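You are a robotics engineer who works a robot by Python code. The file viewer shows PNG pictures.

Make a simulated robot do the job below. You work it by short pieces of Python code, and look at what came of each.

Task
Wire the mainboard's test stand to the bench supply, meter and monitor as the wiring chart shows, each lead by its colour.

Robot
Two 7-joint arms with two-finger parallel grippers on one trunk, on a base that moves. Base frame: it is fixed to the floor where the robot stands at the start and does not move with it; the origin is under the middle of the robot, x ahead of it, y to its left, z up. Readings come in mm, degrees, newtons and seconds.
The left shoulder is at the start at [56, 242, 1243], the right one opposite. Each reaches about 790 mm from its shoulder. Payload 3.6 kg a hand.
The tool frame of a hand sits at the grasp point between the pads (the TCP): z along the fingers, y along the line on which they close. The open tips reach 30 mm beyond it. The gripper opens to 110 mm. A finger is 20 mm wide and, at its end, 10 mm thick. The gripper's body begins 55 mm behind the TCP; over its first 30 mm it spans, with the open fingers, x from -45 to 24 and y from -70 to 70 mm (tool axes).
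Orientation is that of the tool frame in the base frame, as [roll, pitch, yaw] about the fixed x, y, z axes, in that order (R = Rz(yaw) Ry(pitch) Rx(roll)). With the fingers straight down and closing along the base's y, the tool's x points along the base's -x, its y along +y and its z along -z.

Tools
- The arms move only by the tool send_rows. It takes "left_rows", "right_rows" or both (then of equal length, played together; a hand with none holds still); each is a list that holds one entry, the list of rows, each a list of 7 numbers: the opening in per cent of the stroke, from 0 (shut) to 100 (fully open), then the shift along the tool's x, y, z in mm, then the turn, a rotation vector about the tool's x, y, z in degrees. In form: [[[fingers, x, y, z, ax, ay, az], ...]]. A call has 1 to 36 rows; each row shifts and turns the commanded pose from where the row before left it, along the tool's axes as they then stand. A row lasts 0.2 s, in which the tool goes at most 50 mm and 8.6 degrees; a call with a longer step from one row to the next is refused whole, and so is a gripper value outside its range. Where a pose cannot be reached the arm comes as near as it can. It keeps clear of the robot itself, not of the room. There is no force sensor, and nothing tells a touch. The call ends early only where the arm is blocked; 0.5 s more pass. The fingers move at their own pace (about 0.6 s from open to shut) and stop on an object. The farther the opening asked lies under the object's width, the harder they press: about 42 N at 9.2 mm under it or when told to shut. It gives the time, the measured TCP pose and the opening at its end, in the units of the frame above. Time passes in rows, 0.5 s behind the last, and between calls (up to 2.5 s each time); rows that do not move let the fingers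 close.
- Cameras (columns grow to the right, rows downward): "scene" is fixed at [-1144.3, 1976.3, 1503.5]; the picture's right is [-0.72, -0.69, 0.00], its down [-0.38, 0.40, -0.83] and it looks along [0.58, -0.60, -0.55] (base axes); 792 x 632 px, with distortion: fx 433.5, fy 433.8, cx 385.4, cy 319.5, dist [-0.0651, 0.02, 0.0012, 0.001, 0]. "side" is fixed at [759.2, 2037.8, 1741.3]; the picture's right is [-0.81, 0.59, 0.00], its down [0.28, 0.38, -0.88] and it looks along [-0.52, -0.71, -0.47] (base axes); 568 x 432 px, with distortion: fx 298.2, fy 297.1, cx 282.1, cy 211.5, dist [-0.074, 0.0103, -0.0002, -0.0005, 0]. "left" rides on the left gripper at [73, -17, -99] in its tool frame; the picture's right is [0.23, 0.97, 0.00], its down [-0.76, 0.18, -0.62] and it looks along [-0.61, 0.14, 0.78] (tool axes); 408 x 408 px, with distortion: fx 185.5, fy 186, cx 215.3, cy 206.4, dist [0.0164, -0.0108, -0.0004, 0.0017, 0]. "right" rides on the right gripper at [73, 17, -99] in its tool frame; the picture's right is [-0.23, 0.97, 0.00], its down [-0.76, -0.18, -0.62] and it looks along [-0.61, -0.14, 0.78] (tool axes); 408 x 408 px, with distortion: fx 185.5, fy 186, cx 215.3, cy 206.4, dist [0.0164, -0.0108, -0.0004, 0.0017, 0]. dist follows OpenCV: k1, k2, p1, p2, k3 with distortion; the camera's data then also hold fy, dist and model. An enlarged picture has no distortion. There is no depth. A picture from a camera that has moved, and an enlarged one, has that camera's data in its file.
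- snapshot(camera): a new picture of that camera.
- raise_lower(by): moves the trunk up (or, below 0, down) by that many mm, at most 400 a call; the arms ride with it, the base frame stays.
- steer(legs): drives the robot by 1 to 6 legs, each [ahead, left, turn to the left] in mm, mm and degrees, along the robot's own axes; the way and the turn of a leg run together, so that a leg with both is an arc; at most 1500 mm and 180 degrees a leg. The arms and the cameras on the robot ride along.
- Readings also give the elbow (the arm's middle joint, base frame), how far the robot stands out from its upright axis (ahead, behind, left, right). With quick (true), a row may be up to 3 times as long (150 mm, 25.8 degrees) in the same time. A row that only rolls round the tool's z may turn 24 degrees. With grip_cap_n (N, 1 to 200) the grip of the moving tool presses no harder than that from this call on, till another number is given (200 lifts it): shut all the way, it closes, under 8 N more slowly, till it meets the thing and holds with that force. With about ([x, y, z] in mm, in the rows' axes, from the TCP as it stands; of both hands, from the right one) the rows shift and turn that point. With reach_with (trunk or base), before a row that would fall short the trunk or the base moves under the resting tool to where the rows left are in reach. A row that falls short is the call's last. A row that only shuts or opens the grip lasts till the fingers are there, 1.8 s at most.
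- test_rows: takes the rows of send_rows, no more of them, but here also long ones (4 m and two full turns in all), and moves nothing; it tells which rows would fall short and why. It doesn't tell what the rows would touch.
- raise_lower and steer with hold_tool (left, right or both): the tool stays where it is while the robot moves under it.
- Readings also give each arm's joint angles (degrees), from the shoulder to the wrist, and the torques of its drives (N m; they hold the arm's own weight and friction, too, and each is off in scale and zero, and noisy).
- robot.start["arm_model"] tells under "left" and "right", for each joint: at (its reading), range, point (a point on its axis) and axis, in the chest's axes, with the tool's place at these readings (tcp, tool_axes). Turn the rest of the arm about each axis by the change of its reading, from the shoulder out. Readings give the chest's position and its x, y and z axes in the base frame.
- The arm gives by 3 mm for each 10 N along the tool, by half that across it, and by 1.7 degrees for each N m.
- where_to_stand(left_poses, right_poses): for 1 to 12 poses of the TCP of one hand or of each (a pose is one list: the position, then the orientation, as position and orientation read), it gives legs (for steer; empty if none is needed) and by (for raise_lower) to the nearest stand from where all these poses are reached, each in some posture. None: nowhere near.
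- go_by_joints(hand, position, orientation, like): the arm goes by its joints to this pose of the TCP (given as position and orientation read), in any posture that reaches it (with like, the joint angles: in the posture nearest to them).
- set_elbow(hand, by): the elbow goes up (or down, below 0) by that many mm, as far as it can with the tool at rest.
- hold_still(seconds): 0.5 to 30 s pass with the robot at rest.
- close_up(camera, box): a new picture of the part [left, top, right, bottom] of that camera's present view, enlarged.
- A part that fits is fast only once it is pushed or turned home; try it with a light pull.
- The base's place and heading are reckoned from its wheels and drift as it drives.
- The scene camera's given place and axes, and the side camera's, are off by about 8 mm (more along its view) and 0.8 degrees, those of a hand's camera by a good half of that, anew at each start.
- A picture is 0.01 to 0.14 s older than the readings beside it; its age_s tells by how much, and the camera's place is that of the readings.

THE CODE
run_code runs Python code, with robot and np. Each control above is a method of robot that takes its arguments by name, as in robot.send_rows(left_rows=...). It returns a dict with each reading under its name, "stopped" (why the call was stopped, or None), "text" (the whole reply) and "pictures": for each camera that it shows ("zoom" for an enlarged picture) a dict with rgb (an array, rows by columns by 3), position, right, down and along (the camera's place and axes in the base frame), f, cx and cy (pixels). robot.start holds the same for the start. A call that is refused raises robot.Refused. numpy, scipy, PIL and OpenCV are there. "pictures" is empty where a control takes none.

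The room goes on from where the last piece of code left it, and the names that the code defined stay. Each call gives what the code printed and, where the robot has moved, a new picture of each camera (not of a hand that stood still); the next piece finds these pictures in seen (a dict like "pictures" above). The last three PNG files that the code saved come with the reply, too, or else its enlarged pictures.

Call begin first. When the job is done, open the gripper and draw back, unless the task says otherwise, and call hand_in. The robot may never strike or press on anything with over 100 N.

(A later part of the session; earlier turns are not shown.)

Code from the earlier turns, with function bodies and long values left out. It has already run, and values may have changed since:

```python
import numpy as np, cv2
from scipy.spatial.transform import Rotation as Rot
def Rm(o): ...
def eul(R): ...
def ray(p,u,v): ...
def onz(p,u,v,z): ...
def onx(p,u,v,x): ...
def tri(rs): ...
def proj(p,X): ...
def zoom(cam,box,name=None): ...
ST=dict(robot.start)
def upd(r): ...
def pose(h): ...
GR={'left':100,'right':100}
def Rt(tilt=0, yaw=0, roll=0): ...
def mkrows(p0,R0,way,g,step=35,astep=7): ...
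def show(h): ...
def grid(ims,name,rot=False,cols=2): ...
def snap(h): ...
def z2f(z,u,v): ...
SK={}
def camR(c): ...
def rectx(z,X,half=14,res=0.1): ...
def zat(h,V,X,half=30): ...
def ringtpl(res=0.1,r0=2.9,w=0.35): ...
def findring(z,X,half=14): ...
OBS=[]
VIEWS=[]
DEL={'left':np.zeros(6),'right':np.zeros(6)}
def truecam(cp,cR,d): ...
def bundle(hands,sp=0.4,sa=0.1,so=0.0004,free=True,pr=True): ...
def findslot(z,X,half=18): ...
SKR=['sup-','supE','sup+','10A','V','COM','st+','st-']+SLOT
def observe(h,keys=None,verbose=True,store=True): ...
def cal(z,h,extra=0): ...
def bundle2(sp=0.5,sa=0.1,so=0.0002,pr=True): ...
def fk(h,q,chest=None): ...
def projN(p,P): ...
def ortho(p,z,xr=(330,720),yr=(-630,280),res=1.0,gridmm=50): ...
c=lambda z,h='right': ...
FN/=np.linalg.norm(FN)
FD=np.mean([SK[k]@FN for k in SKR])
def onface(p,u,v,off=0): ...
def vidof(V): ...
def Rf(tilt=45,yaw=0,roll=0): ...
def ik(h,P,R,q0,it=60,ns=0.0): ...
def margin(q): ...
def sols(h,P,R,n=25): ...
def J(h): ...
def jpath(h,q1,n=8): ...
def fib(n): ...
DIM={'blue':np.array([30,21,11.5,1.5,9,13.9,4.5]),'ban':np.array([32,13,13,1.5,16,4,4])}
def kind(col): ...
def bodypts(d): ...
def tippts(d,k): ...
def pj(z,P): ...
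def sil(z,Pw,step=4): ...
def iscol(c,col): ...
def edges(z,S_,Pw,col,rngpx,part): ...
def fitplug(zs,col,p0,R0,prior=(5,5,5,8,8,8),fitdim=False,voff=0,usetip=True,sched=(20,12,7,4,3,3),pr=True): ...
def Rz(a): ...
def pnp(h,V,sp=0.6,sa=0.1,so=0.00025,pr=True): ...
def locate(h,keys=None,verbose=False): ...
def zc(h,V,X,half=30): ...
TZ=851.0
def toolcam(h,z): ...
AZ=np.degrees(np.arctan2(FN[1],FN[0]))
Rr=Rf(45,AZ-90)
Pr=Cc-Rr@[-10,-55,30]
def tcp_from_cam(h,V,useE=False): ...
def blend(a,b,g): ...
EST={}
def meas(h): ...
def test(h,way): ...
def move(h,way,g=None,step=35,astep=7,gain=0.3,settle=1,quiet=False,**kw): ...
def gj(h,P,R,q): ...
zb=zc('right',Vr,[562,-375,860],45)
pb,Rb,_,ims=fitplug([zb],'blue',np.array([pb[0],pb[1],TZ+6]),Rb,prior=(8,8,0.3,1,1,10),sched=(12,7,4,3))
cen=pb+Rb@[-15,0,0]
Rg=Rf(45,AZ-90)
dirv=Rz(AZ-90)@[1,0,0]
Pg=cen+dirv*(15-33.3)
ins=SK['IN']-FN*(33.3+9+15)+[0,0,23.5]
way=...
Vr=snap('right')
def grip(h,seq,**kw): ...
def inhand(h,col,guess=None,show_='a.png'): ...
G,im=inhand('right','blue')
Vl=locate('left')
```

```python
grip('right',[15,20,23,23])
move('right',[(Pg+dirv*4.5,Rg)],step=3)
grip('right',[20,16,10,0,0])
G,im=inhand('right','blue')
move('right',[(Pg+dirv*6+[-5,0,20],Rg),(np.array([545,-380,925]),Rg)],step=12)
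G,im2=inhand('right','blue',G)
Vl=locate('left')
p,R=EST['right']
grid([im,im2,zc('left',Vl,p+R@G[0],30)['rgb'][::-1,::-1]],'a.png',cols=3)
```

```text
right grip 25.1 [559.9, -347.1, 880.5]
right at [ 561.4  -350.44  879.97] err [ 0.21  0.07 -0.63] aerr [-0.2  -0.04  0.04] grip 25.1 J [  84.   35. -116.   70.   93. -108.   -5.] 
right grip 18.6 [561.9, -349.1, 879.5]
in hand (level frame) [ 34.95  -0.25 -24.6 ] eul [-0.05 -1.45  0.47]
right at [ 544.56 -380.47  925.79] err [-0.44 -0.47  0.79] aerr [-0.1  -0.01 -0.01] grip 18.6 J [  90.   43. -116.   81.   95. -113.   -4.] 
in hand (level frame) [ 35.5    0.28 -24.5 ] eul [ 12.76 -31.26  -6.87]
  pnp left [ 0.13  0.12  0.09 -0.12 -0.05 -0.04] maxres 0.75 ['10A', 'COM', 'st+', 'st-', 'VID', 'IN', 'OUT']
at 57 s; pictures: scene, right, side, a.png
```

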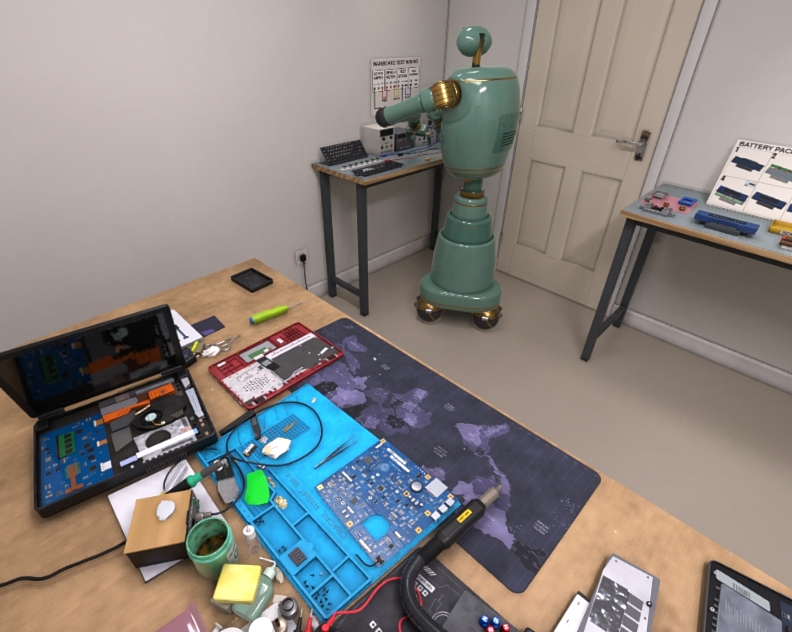

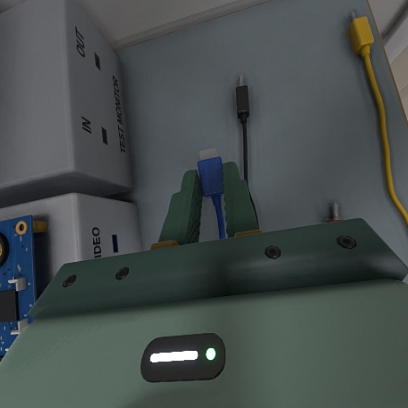

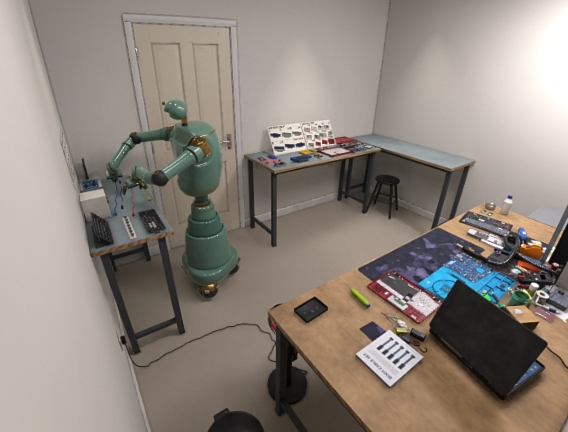

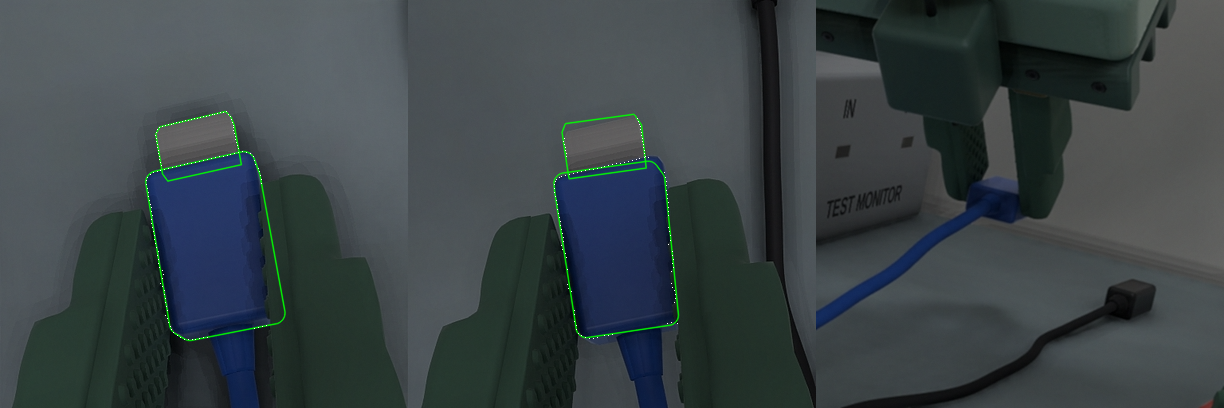

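```python
def grn(c): return (c[...,1]>c[...,0]*1.17+1)&(c[...,1]>c[...,2]*1.02)
def edges(z,S_,Pw,col,rngpx,part):
    a=S_[:,0].astype(int);b=S_[:,1].astype(int);t=S_[:,2:3];n=S_[:,3:5]
    uv=pj(z,Pw[a]*(1-t)+Pw[b]*t);s=np.arange(-rngpx-4,rngpx+4.01,0.5)
    X=uv[:,None,:]+s[None,:,None]*n[:,None,:]
    im=z['sm']
    pr=cv2.remap(im,X[...,0].astype('f4'),X[...,1].astype('f4'),cv2.INTER_LINEAR)
    ins=(X.min(1).min(1)>1)&(X.max(1).max(1)<im.shape[0]-2)
    g=np.zeros(pr.shape[:2]);g[:,2:-2]=np.linalg.norm(pr[:,4:]-pr[:,:-4],axis=2)
    ci=np.roll(pr,6,1);co=np.roll(pr,-6,1);co2=np.roll(pr,-8,1)
    if part==0: ok=iscol(ci,col)&~iscol(co,col)&~grn(co)&~grn(co2)&(co2.max(-1)>42)
    else: ok=~iscol(ci,col)&~iscol(co,col)&~grn(co)&~grn(ci)
    ok[:,:8]=False;ok[:,-8:]=False
    pk=(g>=np.roll(g,1,1))&(g>=np.roll(g,-1,1))
    sc=g*ok*pk*np.exp(-(s/rngpx)**2/2);k=sc.argmax(1);I=np.arange(len(k));good=ins&(sc[I,k]>(8 if part==0 else 9))
    k=np.clip(k,3,len(s)-4);w=np.stack([g[I,k+j] for j in range(-3,4)],1)**2
    off=s[k]+(w*np.arange(-3,4)*0.5).sum(1)/(w.sum(1)+1e-9)
    return S_[good],(uv+off[:,None]*n)[good]
R45=Rf(45,0)
def Gof(p,e): return (R45.T@np.array(p,float),R45.T@Rm(e))
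def inhand(h,col,guess=None,sched=None):
    V=snap(h);p,R=tcp_from_cam(h,V)
    if guess is None: guess=Gof([33.3,0,-24],[0,0,0]);sched=sched or (25,15,7,4,3)
    z=zc(h,V,p+R@(guess[0]+guess[1]@[-6,0,0]),45);z=toolcam(h,z)
    pp,Rp,_,ims=fitplug([z],col,guess[0],guess[1],prior=(3,1.0,0.5,1,1,2),sched=sched or (7,5,4,3),pr=False)
    print('in hand (level frame)',R45@pp,'eul',eul(R45@Rp))
    return (pp,Rp),ims[0]
G=Gof([34.95,-0.25,-24.6],[0,-0.5,0.4])
G,im=inhand('right','blue',G)
def tcp_for(G,pp,Rp):
    R=Rp@G[1].T;return pp-R@G[0],R
pre=tcp_for(Gof(R45@G[0],[0,0,0]),SK['IN']-FN*(9+20),Rz(AZ));print(pre[0])
way=[(np.array([535,-420,930]),Rf(45,-60)),(np.array([545,-455,925]),Rf(45,-25)),pre]
move('right',way,step=15,astep=5)
G,im2=inhand('right','blue',G)
Vl=locate('left');Vr=locate('right',verbose=True)
p,R=EST['right']
grid([im,im2,zc('left',Vl,p+R@G[0],30)['rgb'][::-1,::-1]],'a.png',cols=3)
```

```text
in hand (level frame) [ 35.01  -0.12 -24.82] eul [ 1.61 -1.34  1.14]
[ 574.38 -464.94  920.98]
right at [ 574.15 -464.64  920.62] err [-0.22  0.29 -0.36] aerr [ 0.04  0.1  -0.21] grip 18.7 J [  99.   73. -130.   86.   50.  -15. -120.] 
in hand (level frame) [ 35.01  -0.37 -25.03] eul [ 1.81 -1.43  0.58]
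  pnp left [ 0.11  0.1   0.22 -0.11 -0.04 -0.04] maxres 0.68 ['10A', 'COM', 'st+', 'st-', 'VID', 'IN']
  | st- [ 2.93 -4.86] 0.78 ; VID [ 1.38 -4.95] 0.94 ; IN [-0.61 -4.76] 0.92 ; OUT [-2.11 -4.18] 0.91
  pnp right [-1.33 -1.2  -1.21  0.12 -0.09  0.07] maxres 1.69 ['st-', 'VID', 'IN', 'OUT']
at 62 s; pictures: scene, right, side, a.png
```

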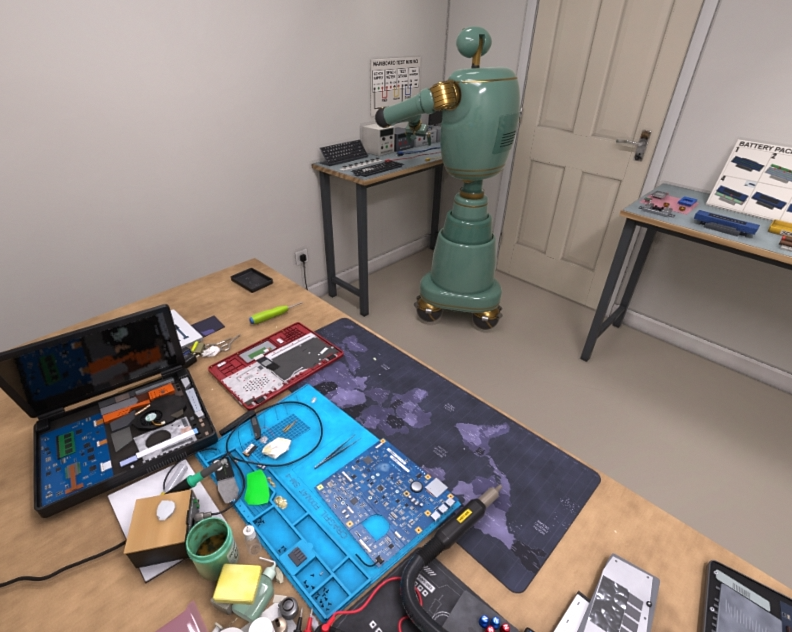

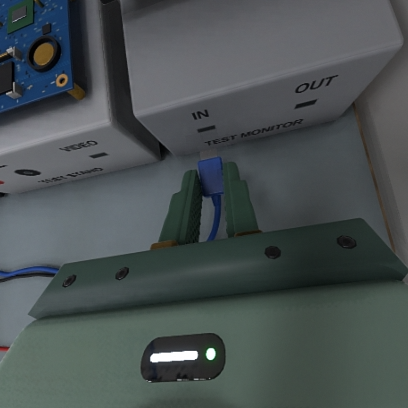

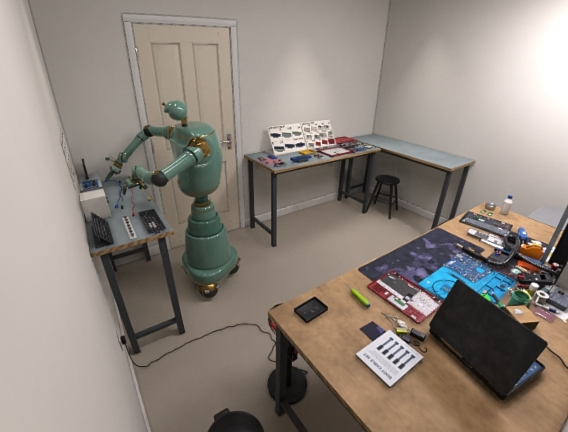

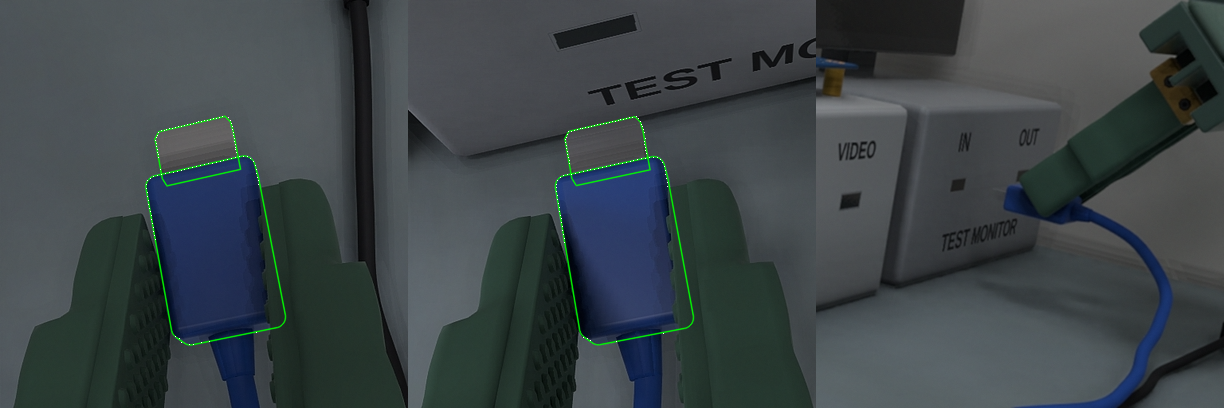

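```python
way=[([490,-200,935],Rt(40,-70))]
print(test('left',way));move('left',way,step=25);show('left')
Vl=locate('left');Vr=locate('right')
def addviews():
    have={o[0] for o in OBS};last={}
    for i,W in enumerate(VIEWS):
        V=W['V']
        dup=any(VIEWS[j]['h']==W['h'] and np.linalg.norm(VIEWS[j]['cp']-W['cp'])<4 for j in have)
        if i not in have and not dup and len(V.get('obs',[]))>=2:
            for k,uv in V['obs']: OBS.append((i,k,uv))
            have.add(i)
addviews()
D,P,E=bundle2()
```

```text
every row is in reach
left at [ 489.07 -199.97  933.73] err [-0.93  0.03 -1.27] aerr [ 0.1   0.15 -0.21] grip 110.0 J [ 70. -16. -89.  60.  73. -53.  24.] 
left pos [ 488.5 -201.   934.3] ori [-179.9   39.9  109.9] grip 110.0 J [ 70.5 -16.  -89.4  60.3  72.7 -52.9  24.1] elbow [362.3, 189.0, 1120.3]
  pnp left [-0.53  0.45  0.1  -0.1   0.03 -0.01] maxres 1.74 ['COM', 'VID', 'IN']
  pnp right [-0.97 -1.27 -1.16  0.1  -0.18  0.08] maxres 1.33 ['VID', 'IN', 'OUT']
rms obs 0.08207278103719295 mrad 0.3951985359102461
{'left': array([-0.29, -4.62, -0.27, -0.05, -0.34, -0.48]), 'right': array([ 1.3 ,  1.66, -0.08, -0.2 ,  0.42, -0.07])} [0.48 0.66 0.5  0.07 0.08 0.07 0.3  0.48 0.54 0.09 0.06 0.07] [-1.1  -0.91  0.08]
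10A [653.97 -67.9  894.43] [0.5  0.42 0.64]
COM [ 650.43 -159.81  894.42] [0.42 0.38 0.59]
IN [ 638.39 -468.11  894.48] [0.48 0.36 0.53]
OUT [ 635.31 -547.74  894.46] [0.57 0.6  0.56]
V [ 652.16 -113.84  894.45] [0.45 0.4  0.62]
VID [ 642.41 -366.49  894.4 ] [0.41 0.29 0.53]
st+ [ 647.23 -242.71  894.41] [0.39 0.34 0.56]
st- [ 645.48 -288.65  894.37] [0.39 0.32 0.55]
sup+ [656.9    8.09 894.45] [0.57 0.44 0.69]
sup- [659.79  84.04 894.45] [0.68 0.48 0.74]
supE [658.32  46.06 894.45] [0.62 0.45 0.71]
[0.36 0.29 0.49 0.05 0.06 0.05]
at 65 s; pictures: scene, left, side, 377_zoom.png, 378_zoom.png, 379_zoom.png
```

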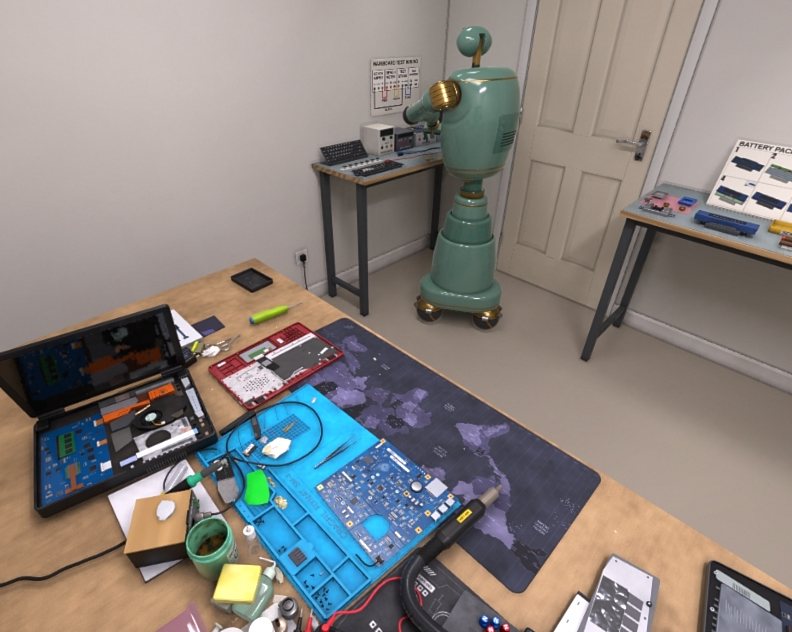

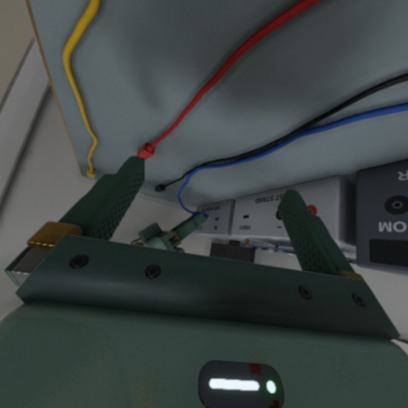

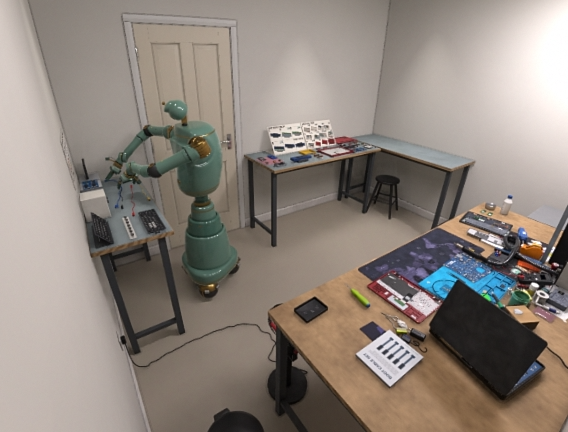

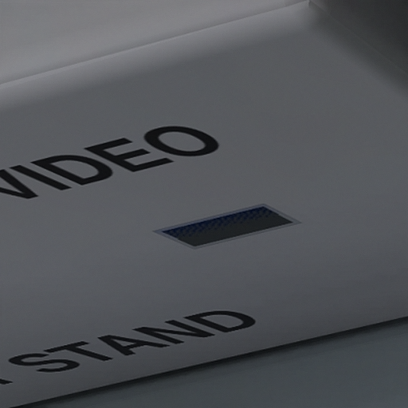

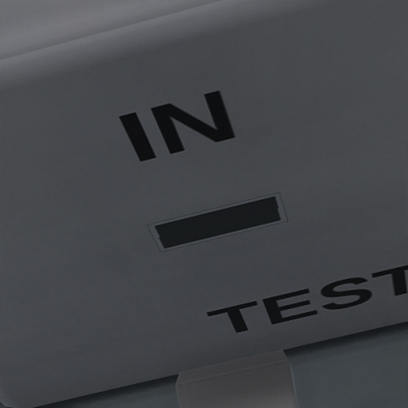

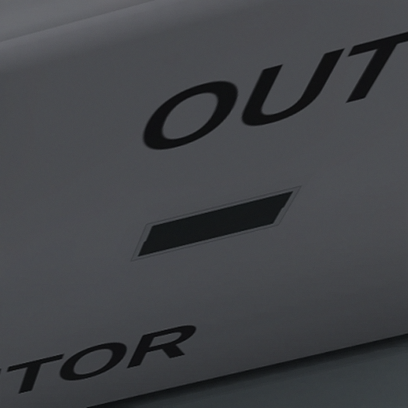

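```python
DEL.update(D);SK.update(P);TZ=849.7
Y=np.array([SK[k] for k in SKR]);k_=np.polyfit(Y[:-1,1],Y[:-1,0],1)[0];FN=np.array([1,-k_,0]);FN/=np.linalg.norm(FN);FD=np.mean([SK[k]@FN for k in SKR[:-1]]);AZ=np.degrees(np.arctan2(FN[1],FN[0]));print(AZ,[round(SK[k]@FN-FD,2) for k in SKR])
RS=Rz(AZ)
def stereo(h,col,G,sock,half=(40,22),prior=(3,3,3,1.5,1.5,2),sched=(12,7,5,4,3),keys=None):
    o='left' if h=='right' else 'right'
    Vh=locate(h,keys);Vo=locate(o,keys)
    p,R=tcp_from_cam(h,Vh,True);p0=p+R@G[0];R0=R@G[1]
    c=p0+R0@[2,0,0]
    zs=[zc(h,Vh,c,half[0]),zc(o,Vo,c,half[1])]
    pp,Rp,_,ims=fitplug(zs,col,p0,R0,prior=prior,sched=sched)
    Gn=(R.T@(pp-p),R.T@Rp);l=DIM[kind(col)][4]
    tip=RS.T@(pp+Rp@[l,0,0]-SK[sock])
    print('tip rel socket (in,left,up)',tip,'plug eul rel',eul(RS.T@Rp),'| in hand',R45@Gn[0],eul(R45@Gn[1]))
    for z,im in zip(zs,ims):
        u,v=pj(z,SK[sock][None])[0];cv2.drawMarker(im,(int(round(u)),int(round(v))),(255,0,255),cv2.MARKER_CROSS,7,1)
    up=lambda i:cv2.resize(i,None,fx=1.5,fy=1.5,interpolation=cv2.INTER_CUBIC)
    grid([up(ims[0]),up(ims[1][::-1,::-1])],'a.png')
    return Gn,pp,Rp,zs
G2,pp,Rp,zs=stereo('right','blue',G,'IN')
Vr=locate('right');Vl=locate('left')
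def bright(i,g=2.0): return np.clip(i.astype('f4')*g,0,255).astype('u1')
grid([bright(zc('right',Vr,SK['IN'],17)['rgb']),bright(zc('left',Vl,pp,12)['rgb'][::-1,::-1])],'b.png')
```

```text
-2.2143039628356593 [np.float64(-0.04), np.float64(-0.04), np.float64(0.01), np.float64(0.02), np.float64(-0.01), np.float64(0.03), np.float64(0.04), np.float64(0.06), np.float64(0.01), np.float64(-0.08), np.float64(-0.09)]
  pnp right [-0.12 -0.09 -0.56  0.02 -0.04 -0.01] maxres 0.2 ['VID', 'IN', 'OUT']
  pnp left [ 0.41  0.56 -0.18 -0.11  0.05  0.01] maxres 0.27 ['VID', 'IN']
plug blue p [ 610.77 -465.74  895.21] eul [ 1.61 -0.68 -2.07] n [(0, 0, 62), (0, 1, 51), (1, 0, 50), (1, 1, 4)] med res px 0.19 
tip rel socket (in,left,up) [-18.69   1.33   0.83] plug eul rel [ 1.61 -0.68  0.14] | in hand [ 36.21  -0.15 -24.77] [ 1.56 -0.81  0.44]
  pnp right [-0.12 -0.09 -0.56  0.02 -0.04 -0.01] maxres 0.19 ['VID', 'IN', 'OUT']
  pnp left [ 0.41  0.56 -0.19 -0.11  0.05  0.01] maxres 0.28 ['VID', 'IN']
at 65 s; pictures: a.png, b.png
```

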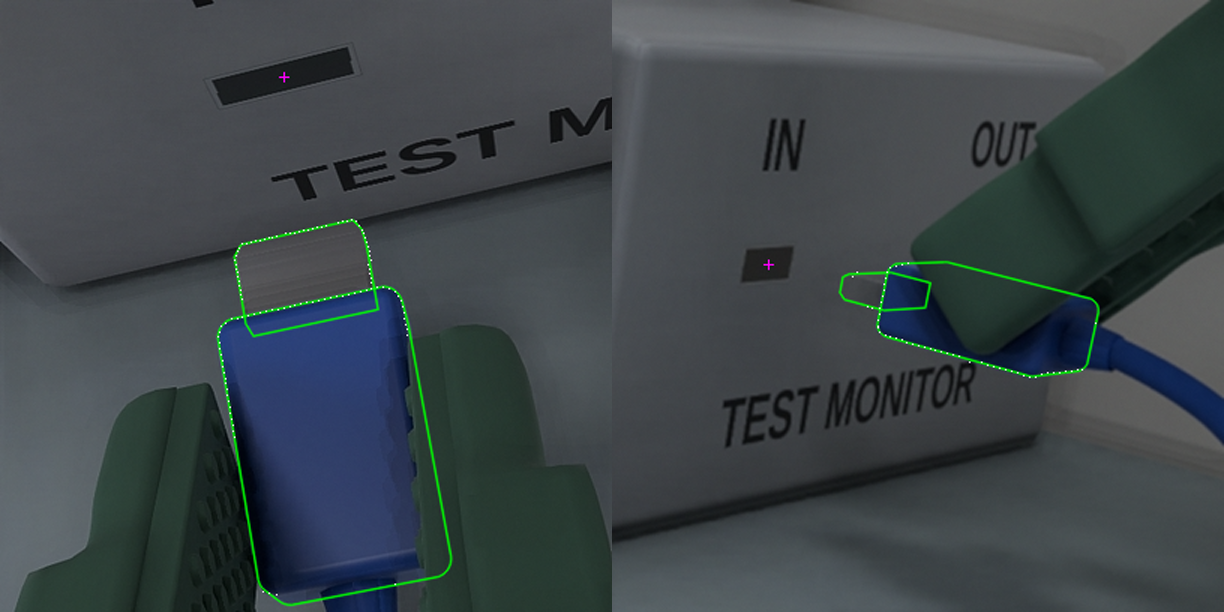

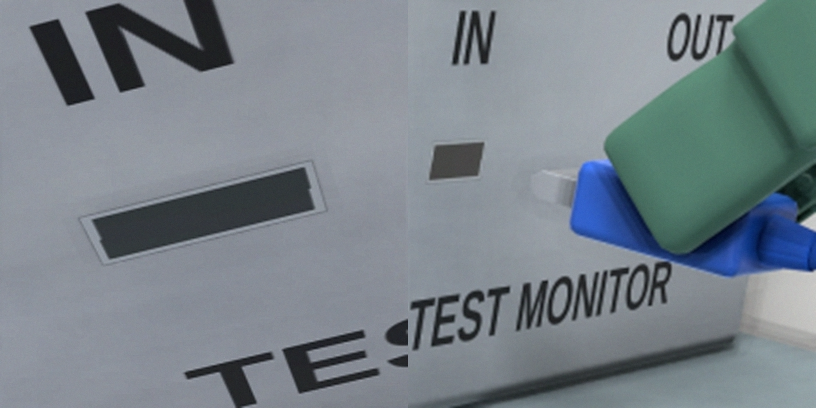

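```python
def servo(h,col,pp,Rp,sock,gap,rot=(0,1,1),step=5,**kw):
    l=DIM[kind(col)][4];tip=pp+Rp@[l,0,0]
    rv=RS.T@Rot.from_matrix(RS@Rp.T).as_rotvec()*np.array(rot);dR=Rot.from_rotvec(RS@rv).as_matrix()
    p,R=EST[h];tgt=SK[sock]-FN*gap
    return move(h,[(tgt+dR@(p-tip),dR@R)],step=step,settle=2,**kw)
G=Gof(R45@G2[0],[0.3,-0.7,0.4])
servo('right','blue',pp,Rp,'IN',2.5,rot=(0,0.7,1))
G2,pp,Rp,zs=stereo('right','blue',G,'IN',prior=(3,3,3,0.3,1,1.5),sched=(7,5,4,3))
```

```text
right at [ 591.18 -467.6   919.79] err [ 0.53 -0.91 -0.62] aerr [ 0.02 -0.4   0.12] grip 18.7 J [  93.   70. -124.   81.   59.  -14. -129.] 
  pnp right [-1.26 -0.15  0.75  0.03 -0.    0.15] maxres 1.11 ['VID', 'IN', 'OUT']
  pnp left [ 0.64 -0.05 -0.09  0.01  0.11 -0.01] maxres 0.17 ['VID']
plug blue p [ 626.32 -467.56  895.06] eul [ 0.35 -0.33 -2.26] n [(0, 0, 61), (0, 1, 53), (1, 0, 45), (1, 1, 19)] med res px 0.47 
tip rel socket (in,left,up) [-3.08  0.08  0.63] plug eul rel [ 0.35 -0.33 -0.04] | in hand [ 35.37   0.39 -24.61] [ 0.38 -0.35  0.32]
at 67 s; pictures: scene, right, side, a.png
```

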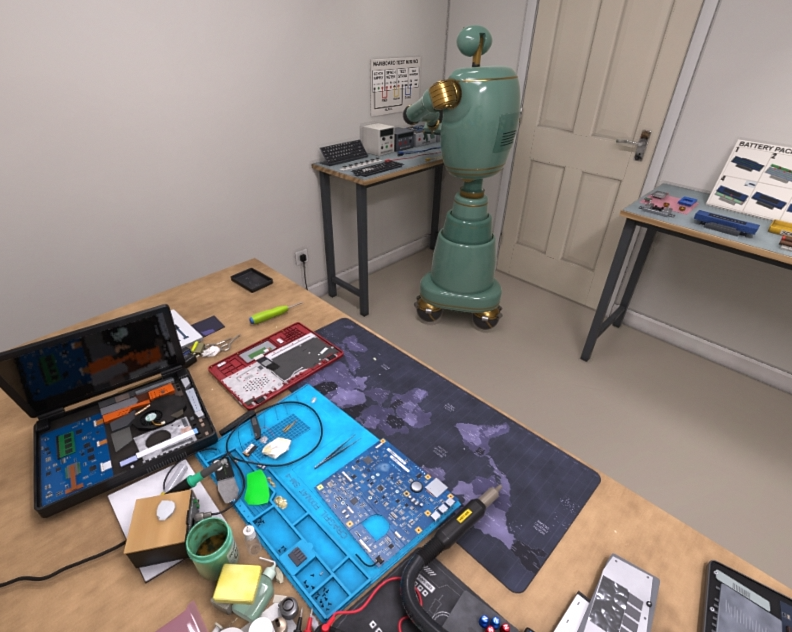

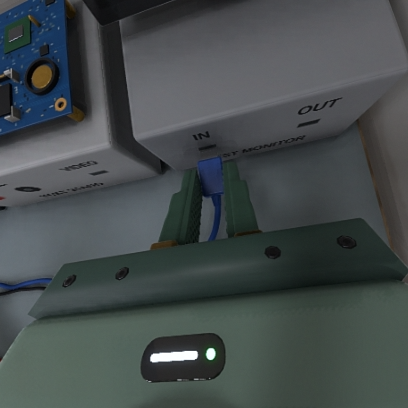

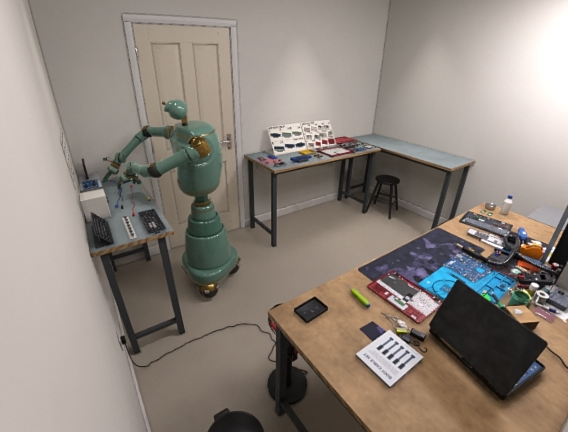

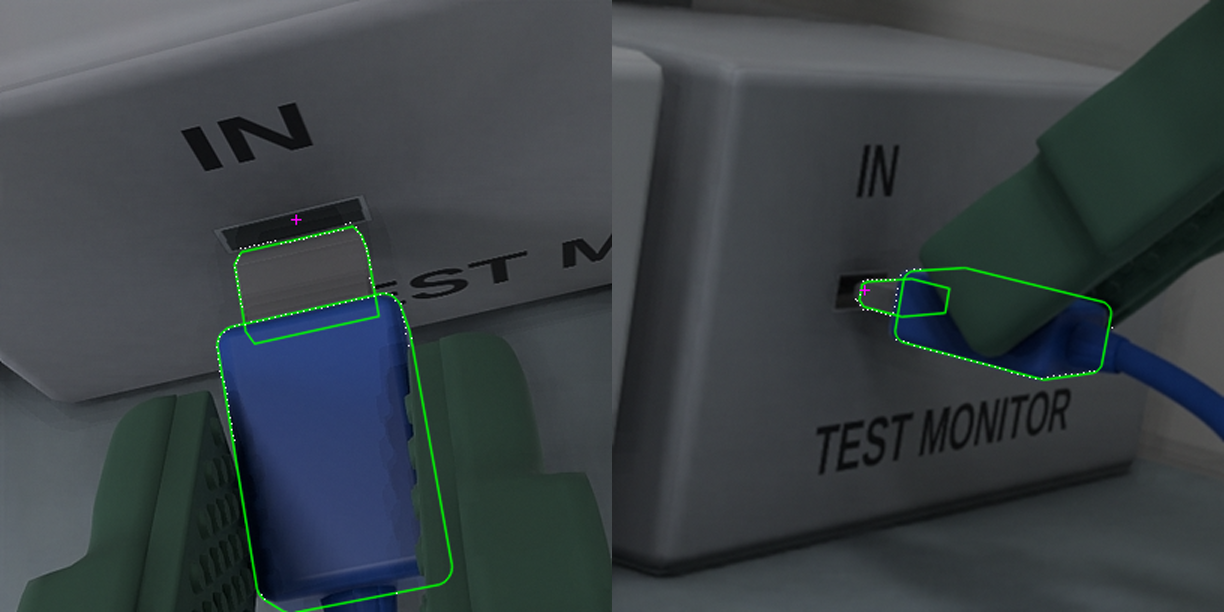

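```python
def rel(h,d,step=2,**kw):
    p,R=EST[h];kw.setdefault('gain',0);return move(h,[(p+RS@np.array(d,float),R)],step=step,**kw)
def peek(h,sock,name='a.png',half=(36,18),g=1.5):
    o='left' if h=='right' else 'right'
    Vh=snap(h);Vo=snap(o);c=SK[sock]-FN*10
    up=lambda i:cv2.resize(bright(i,g),None,fx=1.4,fy=1.4,interpolation=cv2.INTER_CUBIC)
    a=zc(h,Vh,c,half[0]);b=zc(o,Vo,c,half[1])
    grid([up(a['rgb']),up(b['rgb'][::-1,::-1])],name)
T0=np.array(ST['right_joint torques'])
rel('right',[0.5,0,-0.55],settle=1)
rel('right',[6.5,0,0],step=1.5,settle=1)
print(T0,np.array(ST['right_joint torques']))
peek('right','IN')
```

```text
right at [ 591.57 -466.58  919.05] err [ 0.26  0.41 -0.63] aerr [ 0.46  0.09 -0.  ] grip 18.7 J [  94.   70. -126.   80.   62.  -14. -131.] 
right at [ 595.13 -467.77  919.34] err [-2.68 -0.53 -0.33] aerr [0.35 0.08 0.01] grip 18.7 J [  95.   69. -127.   79.   64.  -13. -132.] 
[13.1   2.05  4.28  0.06  0.01  0.3  -0.11] [13.36 -0.66  4.04 -1.06 -0.09  0.44 -0.06]
at 69 s; pictures: scene, right, side, a.png
```

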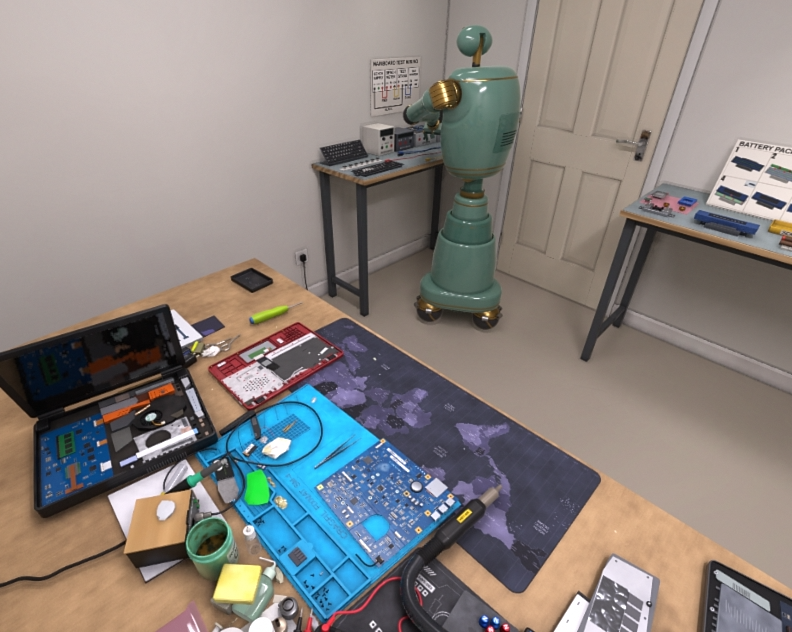

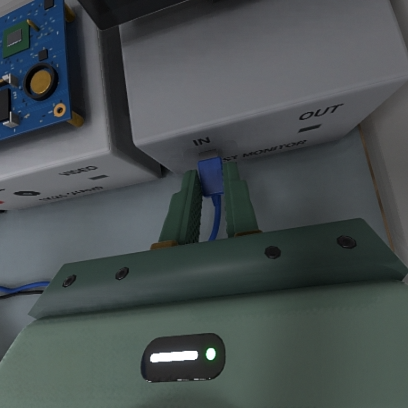

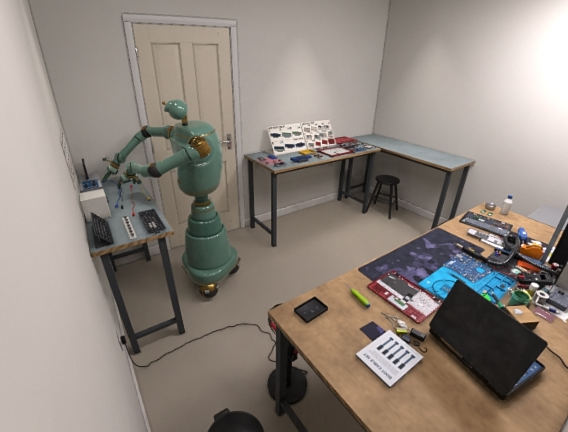

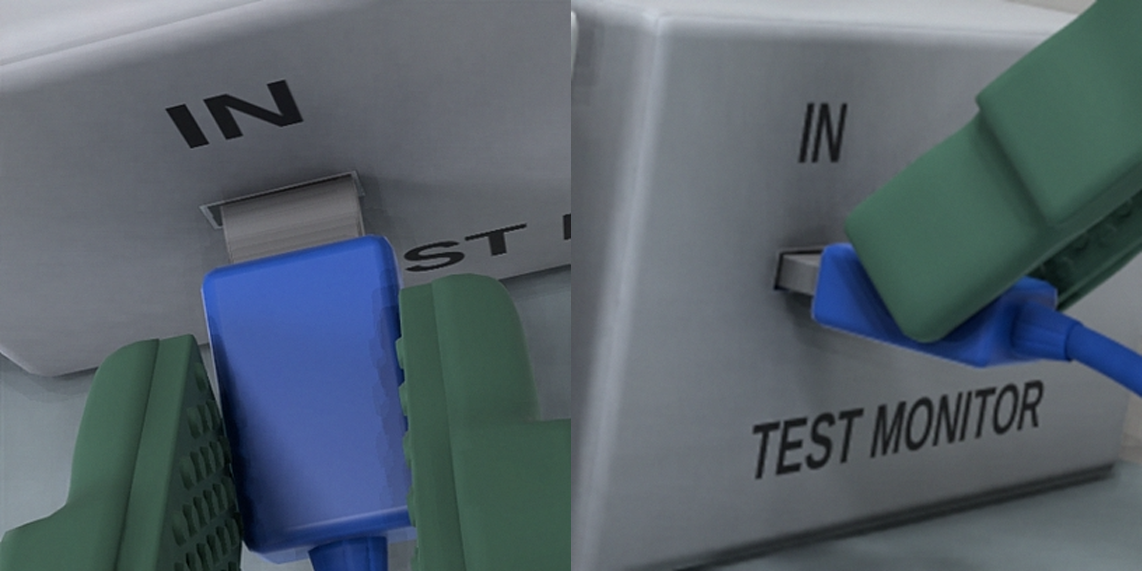

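```python
G2,pp,Rp,zs=stereo('right','blue',G,'IN',prior=(3,3,3,0.3,1,1.5),sched=(7,5,4,3),keys=['VID','OUT','st-','st+','COM'])
rel('right',[4,0.3,0],step=1,settle=1)
print(np.array(ST['right_joint torques']))
peek('right','IN','b.png')
```

```text
pnp right [-0.87 -0.13 -0.13  0.02 -0.12  0.09] maxres 0.24 ['VID', 'OUT']
  pnp left [ 0.53 -0.03 -0.08  0.    0.09 -0.01] maxres 0.14 ['VID']
plug blue p [ 631.22 -468.34  894.42] eul [ 0.73 -0.41 -2.15] n [(0, 0, 58), (0, 1, 26), (1, 0, 43), (1, 1, 20)] med res px 0.29 
tip rel socket (in,left,up) [ 1.84 -0.49  0.01] plug eul rel [ 0.73 -0.41  0.07] | in hand [ 36.17  -0.2  -24.68] [ 0.34 -0.85  0.39]
right at [ 598.35 -467.28  920.13] err [-3.46 -0.19  0.45] aerr [0.45 0.27 0.02] grip 18.7 J [  94.   69. -125.   79.   68.  -14. -136.] 
[14.91 -2.45  5.17 -1.28 -0.19  1.04 -0.07]
at 70 s; pictures: scene, side, a.png, b.png
```

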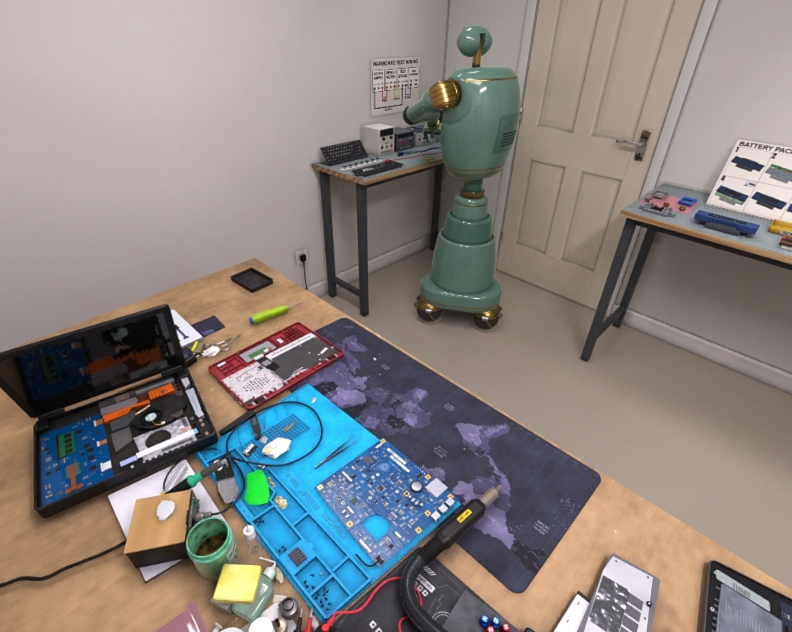

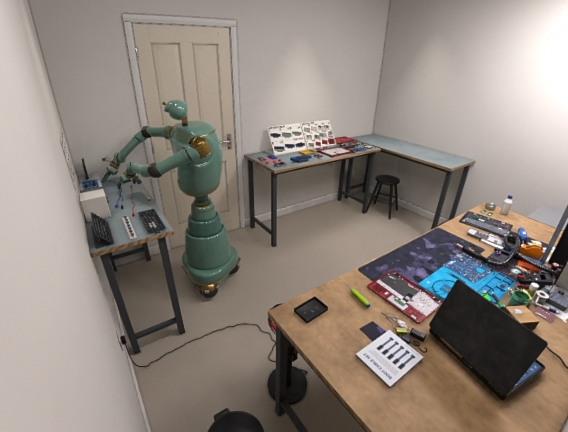

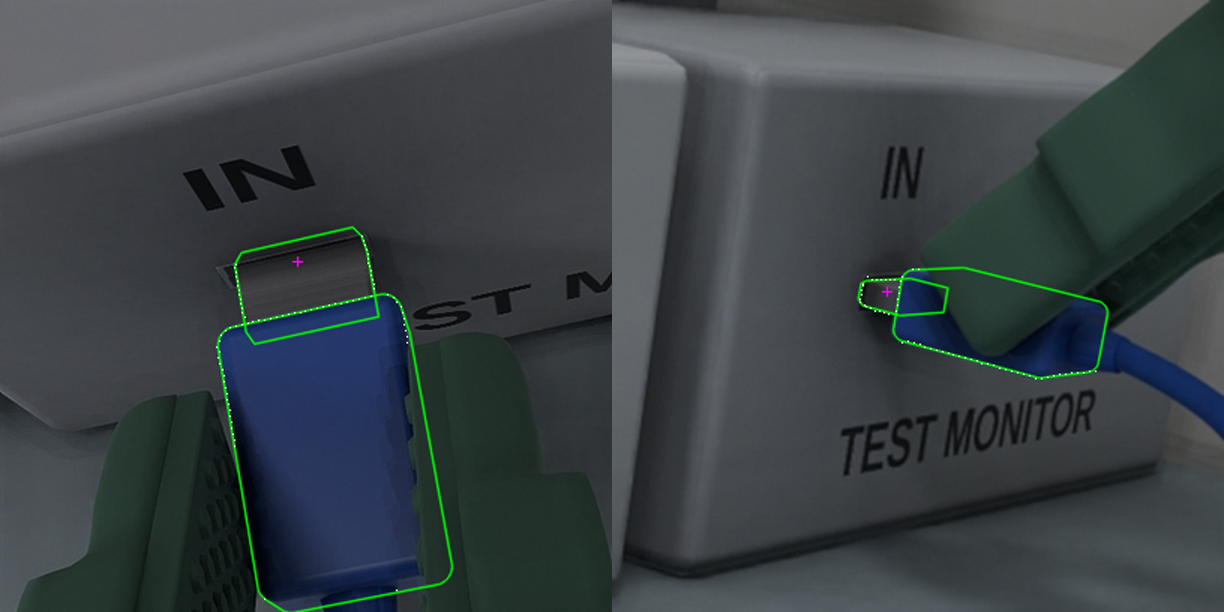

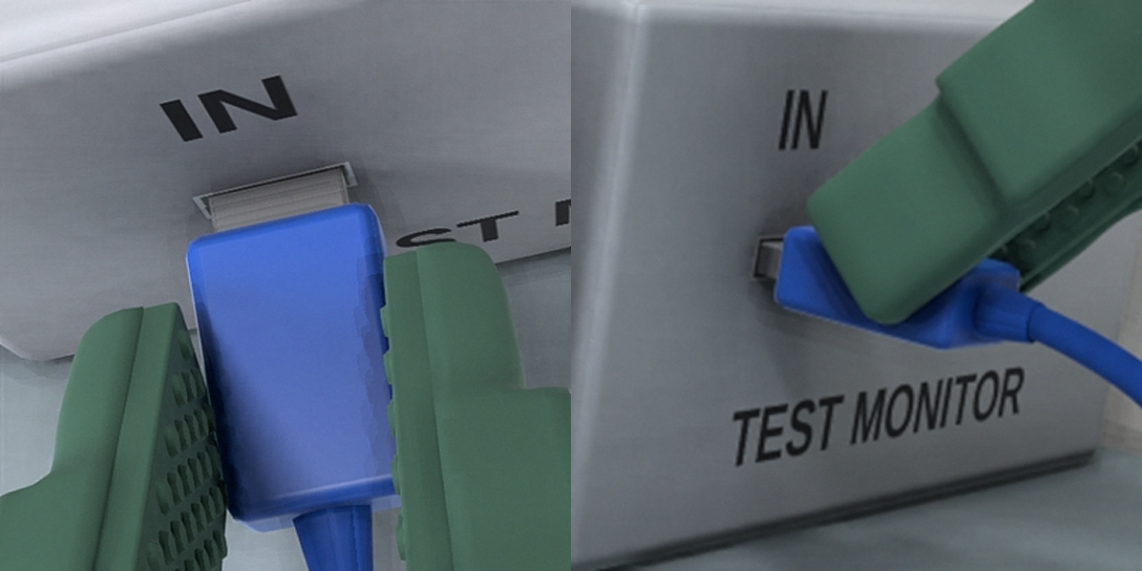

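```python
rel('right',[6.5,0,0],step=1,settle=1)
print(np.array(ST['right_joint torques']))
G2,pp,Rp,zs=stereo('right','blue',G,'IN',prior=(3,3,3,0.3,1,1.5),sched=(7,5,4,3),keys=['VID','OUT','st-','st+','COM'])
peek('right','IN','b.png')
```

```text
right at [ 603.31 -467.04  919.3 ] err [-5.    0.3  -0.38] aerr [0.04 0.43 0.01] grip 18.7 J [  94.   68. -126.   77.   70.  -14. -138.] 
[16.65 -2.8   5.96 -1.33 -0.41  1.26 -0.01]
  pnp right [-0.63  0.38 -0.23 -0.02 -0.08  0.03] maxres 0.13 ['VID', 'OUT']
  pnp left [-0.37 -0.71  0.51 -0.02 -0.05 -0.11] maxres 0.29 ['VID', 'COM']
plug blue p [ 638.46 -468.23  894.57] eul [ 0.38  0.06 -1.94] n [(0, 0, 25), (0, 1, 11), (1, 0, 30)] med res px 0.34 
tip rel socket (in,left,up) [ 9.07 -0.07  0.08] plug eul rel [0.38 0.06 0.28] | in hand [ 36.03  -0.26 -24.57] [ 0.27 -0.7   0.51]
at 72 s; pictures: scene, right, side, a.png, b.png
```

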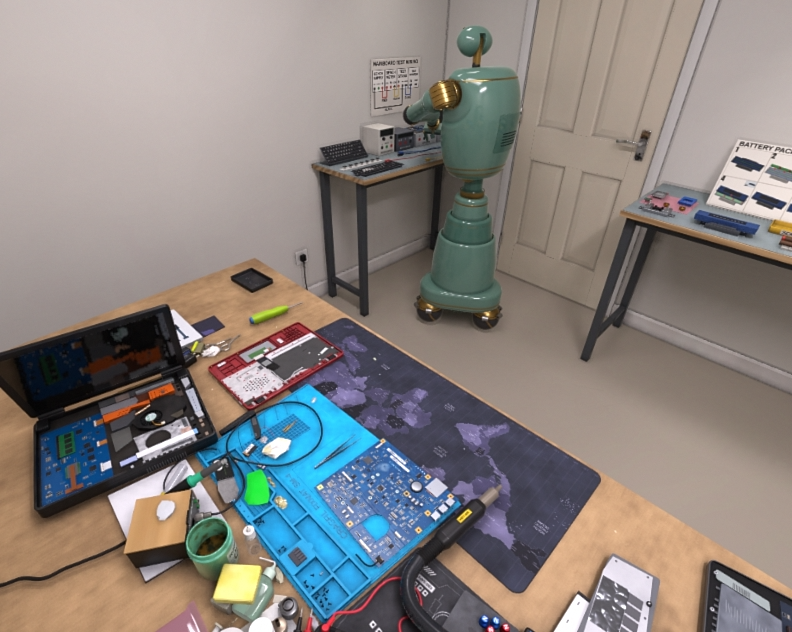

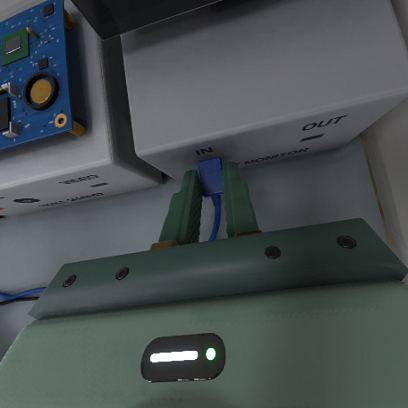

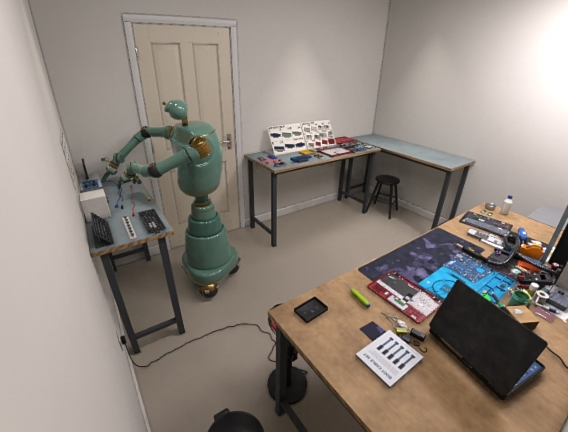

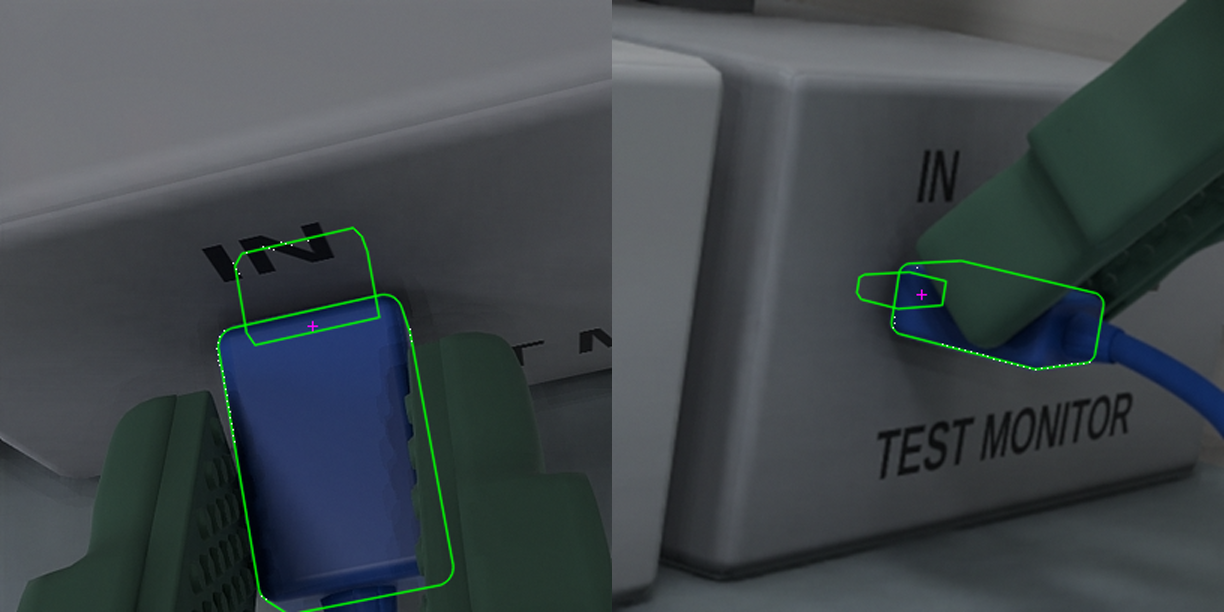

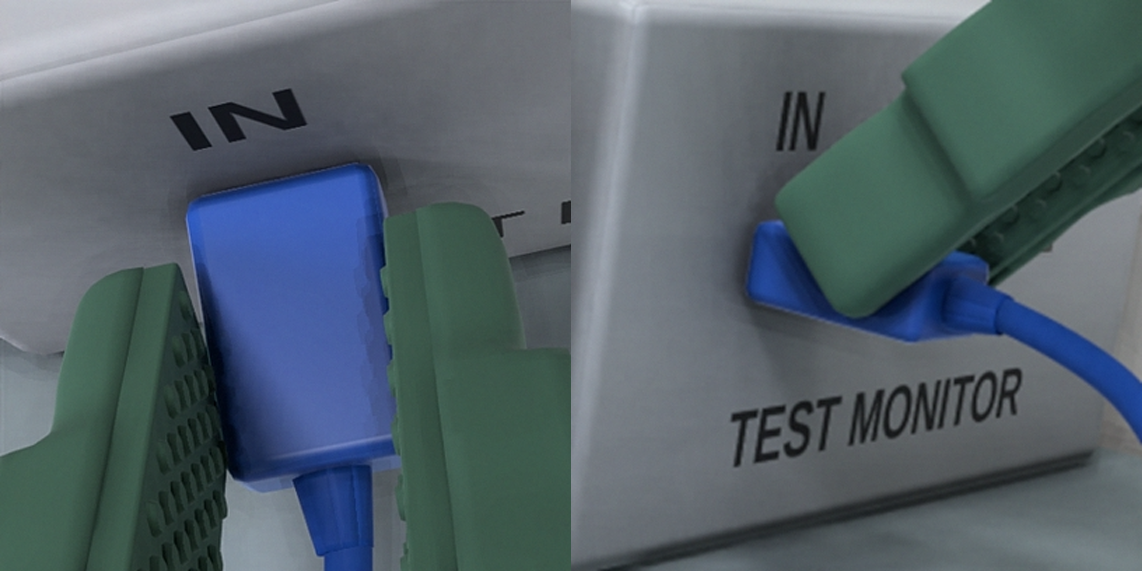

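```python
def depth(h,G,sock,keys,col):
    V=locate(h,keys);p,R=tcp_from_cam(h,V,True);t=RS.T@(p+R@G[0]-SK[sock]);print('   body front rel socket',t);return t
K=['VID','OUT','st-','st+','COM']
G=Gof([36.1,-0.2,-24.65],[0.3,-0.7,0.4])
rel('right',[1.5,0,0],step=0.75);depth('right',G,'IN',K,'blue')
rel('right',[-6.0,0,0],step=1.5);depth('right',G,'IN',K,'blue')
rel('right',[-1.3,0,0],step=0.7);depth('right',G,'IN',K,'blue');print(np.array(ST['right_joint torques']))
```

```text
right at [ 602.9  -467.31  919.7 ] err [-6.91  0.09  0.03] aerr [0.07 0.59 0.08] grip 18.7 J [  94.   67. -126.   77.   70.  -14. -138.] 
  pnp right [-1.07 -0.31  0.49  0.02 -0.09  0.03] maxres 0.15 ['VID', 'OUT']
   body front rel socket [ 0.17 -0.12 -0.  ]
right at [ 602.97 -467.    919.73] err [-0.84  0.17  0.05] aerr [0.06 0.21 0.03] grip 18.7 J [  94.   68. -125.   78.   67.  -14. -136.] 
  pnp right [-0.54 -0.    0.77 -0.01 -0.05  0.02] maxres 0.14 ['VID', 'OUT']
   body front rel socket [ 0.16 -0.09  0.01]
right at [ 602.95 -467.01  919.64] err [ 0.43  0.11 -0.03] aerr [0.08 0.17 0.11] grip 18.7 J [  94.   68. -124.   78.   67.  -14. -136.] 
  pnp right [-0.5   0.06  0.71 -0.01 -0.04  0.02] maxres 0.13 ['VID', 'OUT']
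   body front rel socket [ 0.14 -0.09  0.02]
[14.18  1.2   4.88 -0.31 -0.21  0.64  0.01]
at 74 s; pictures: scene, side, 484_zoom.png, 485_zoom.png, 486_zoom.png
```

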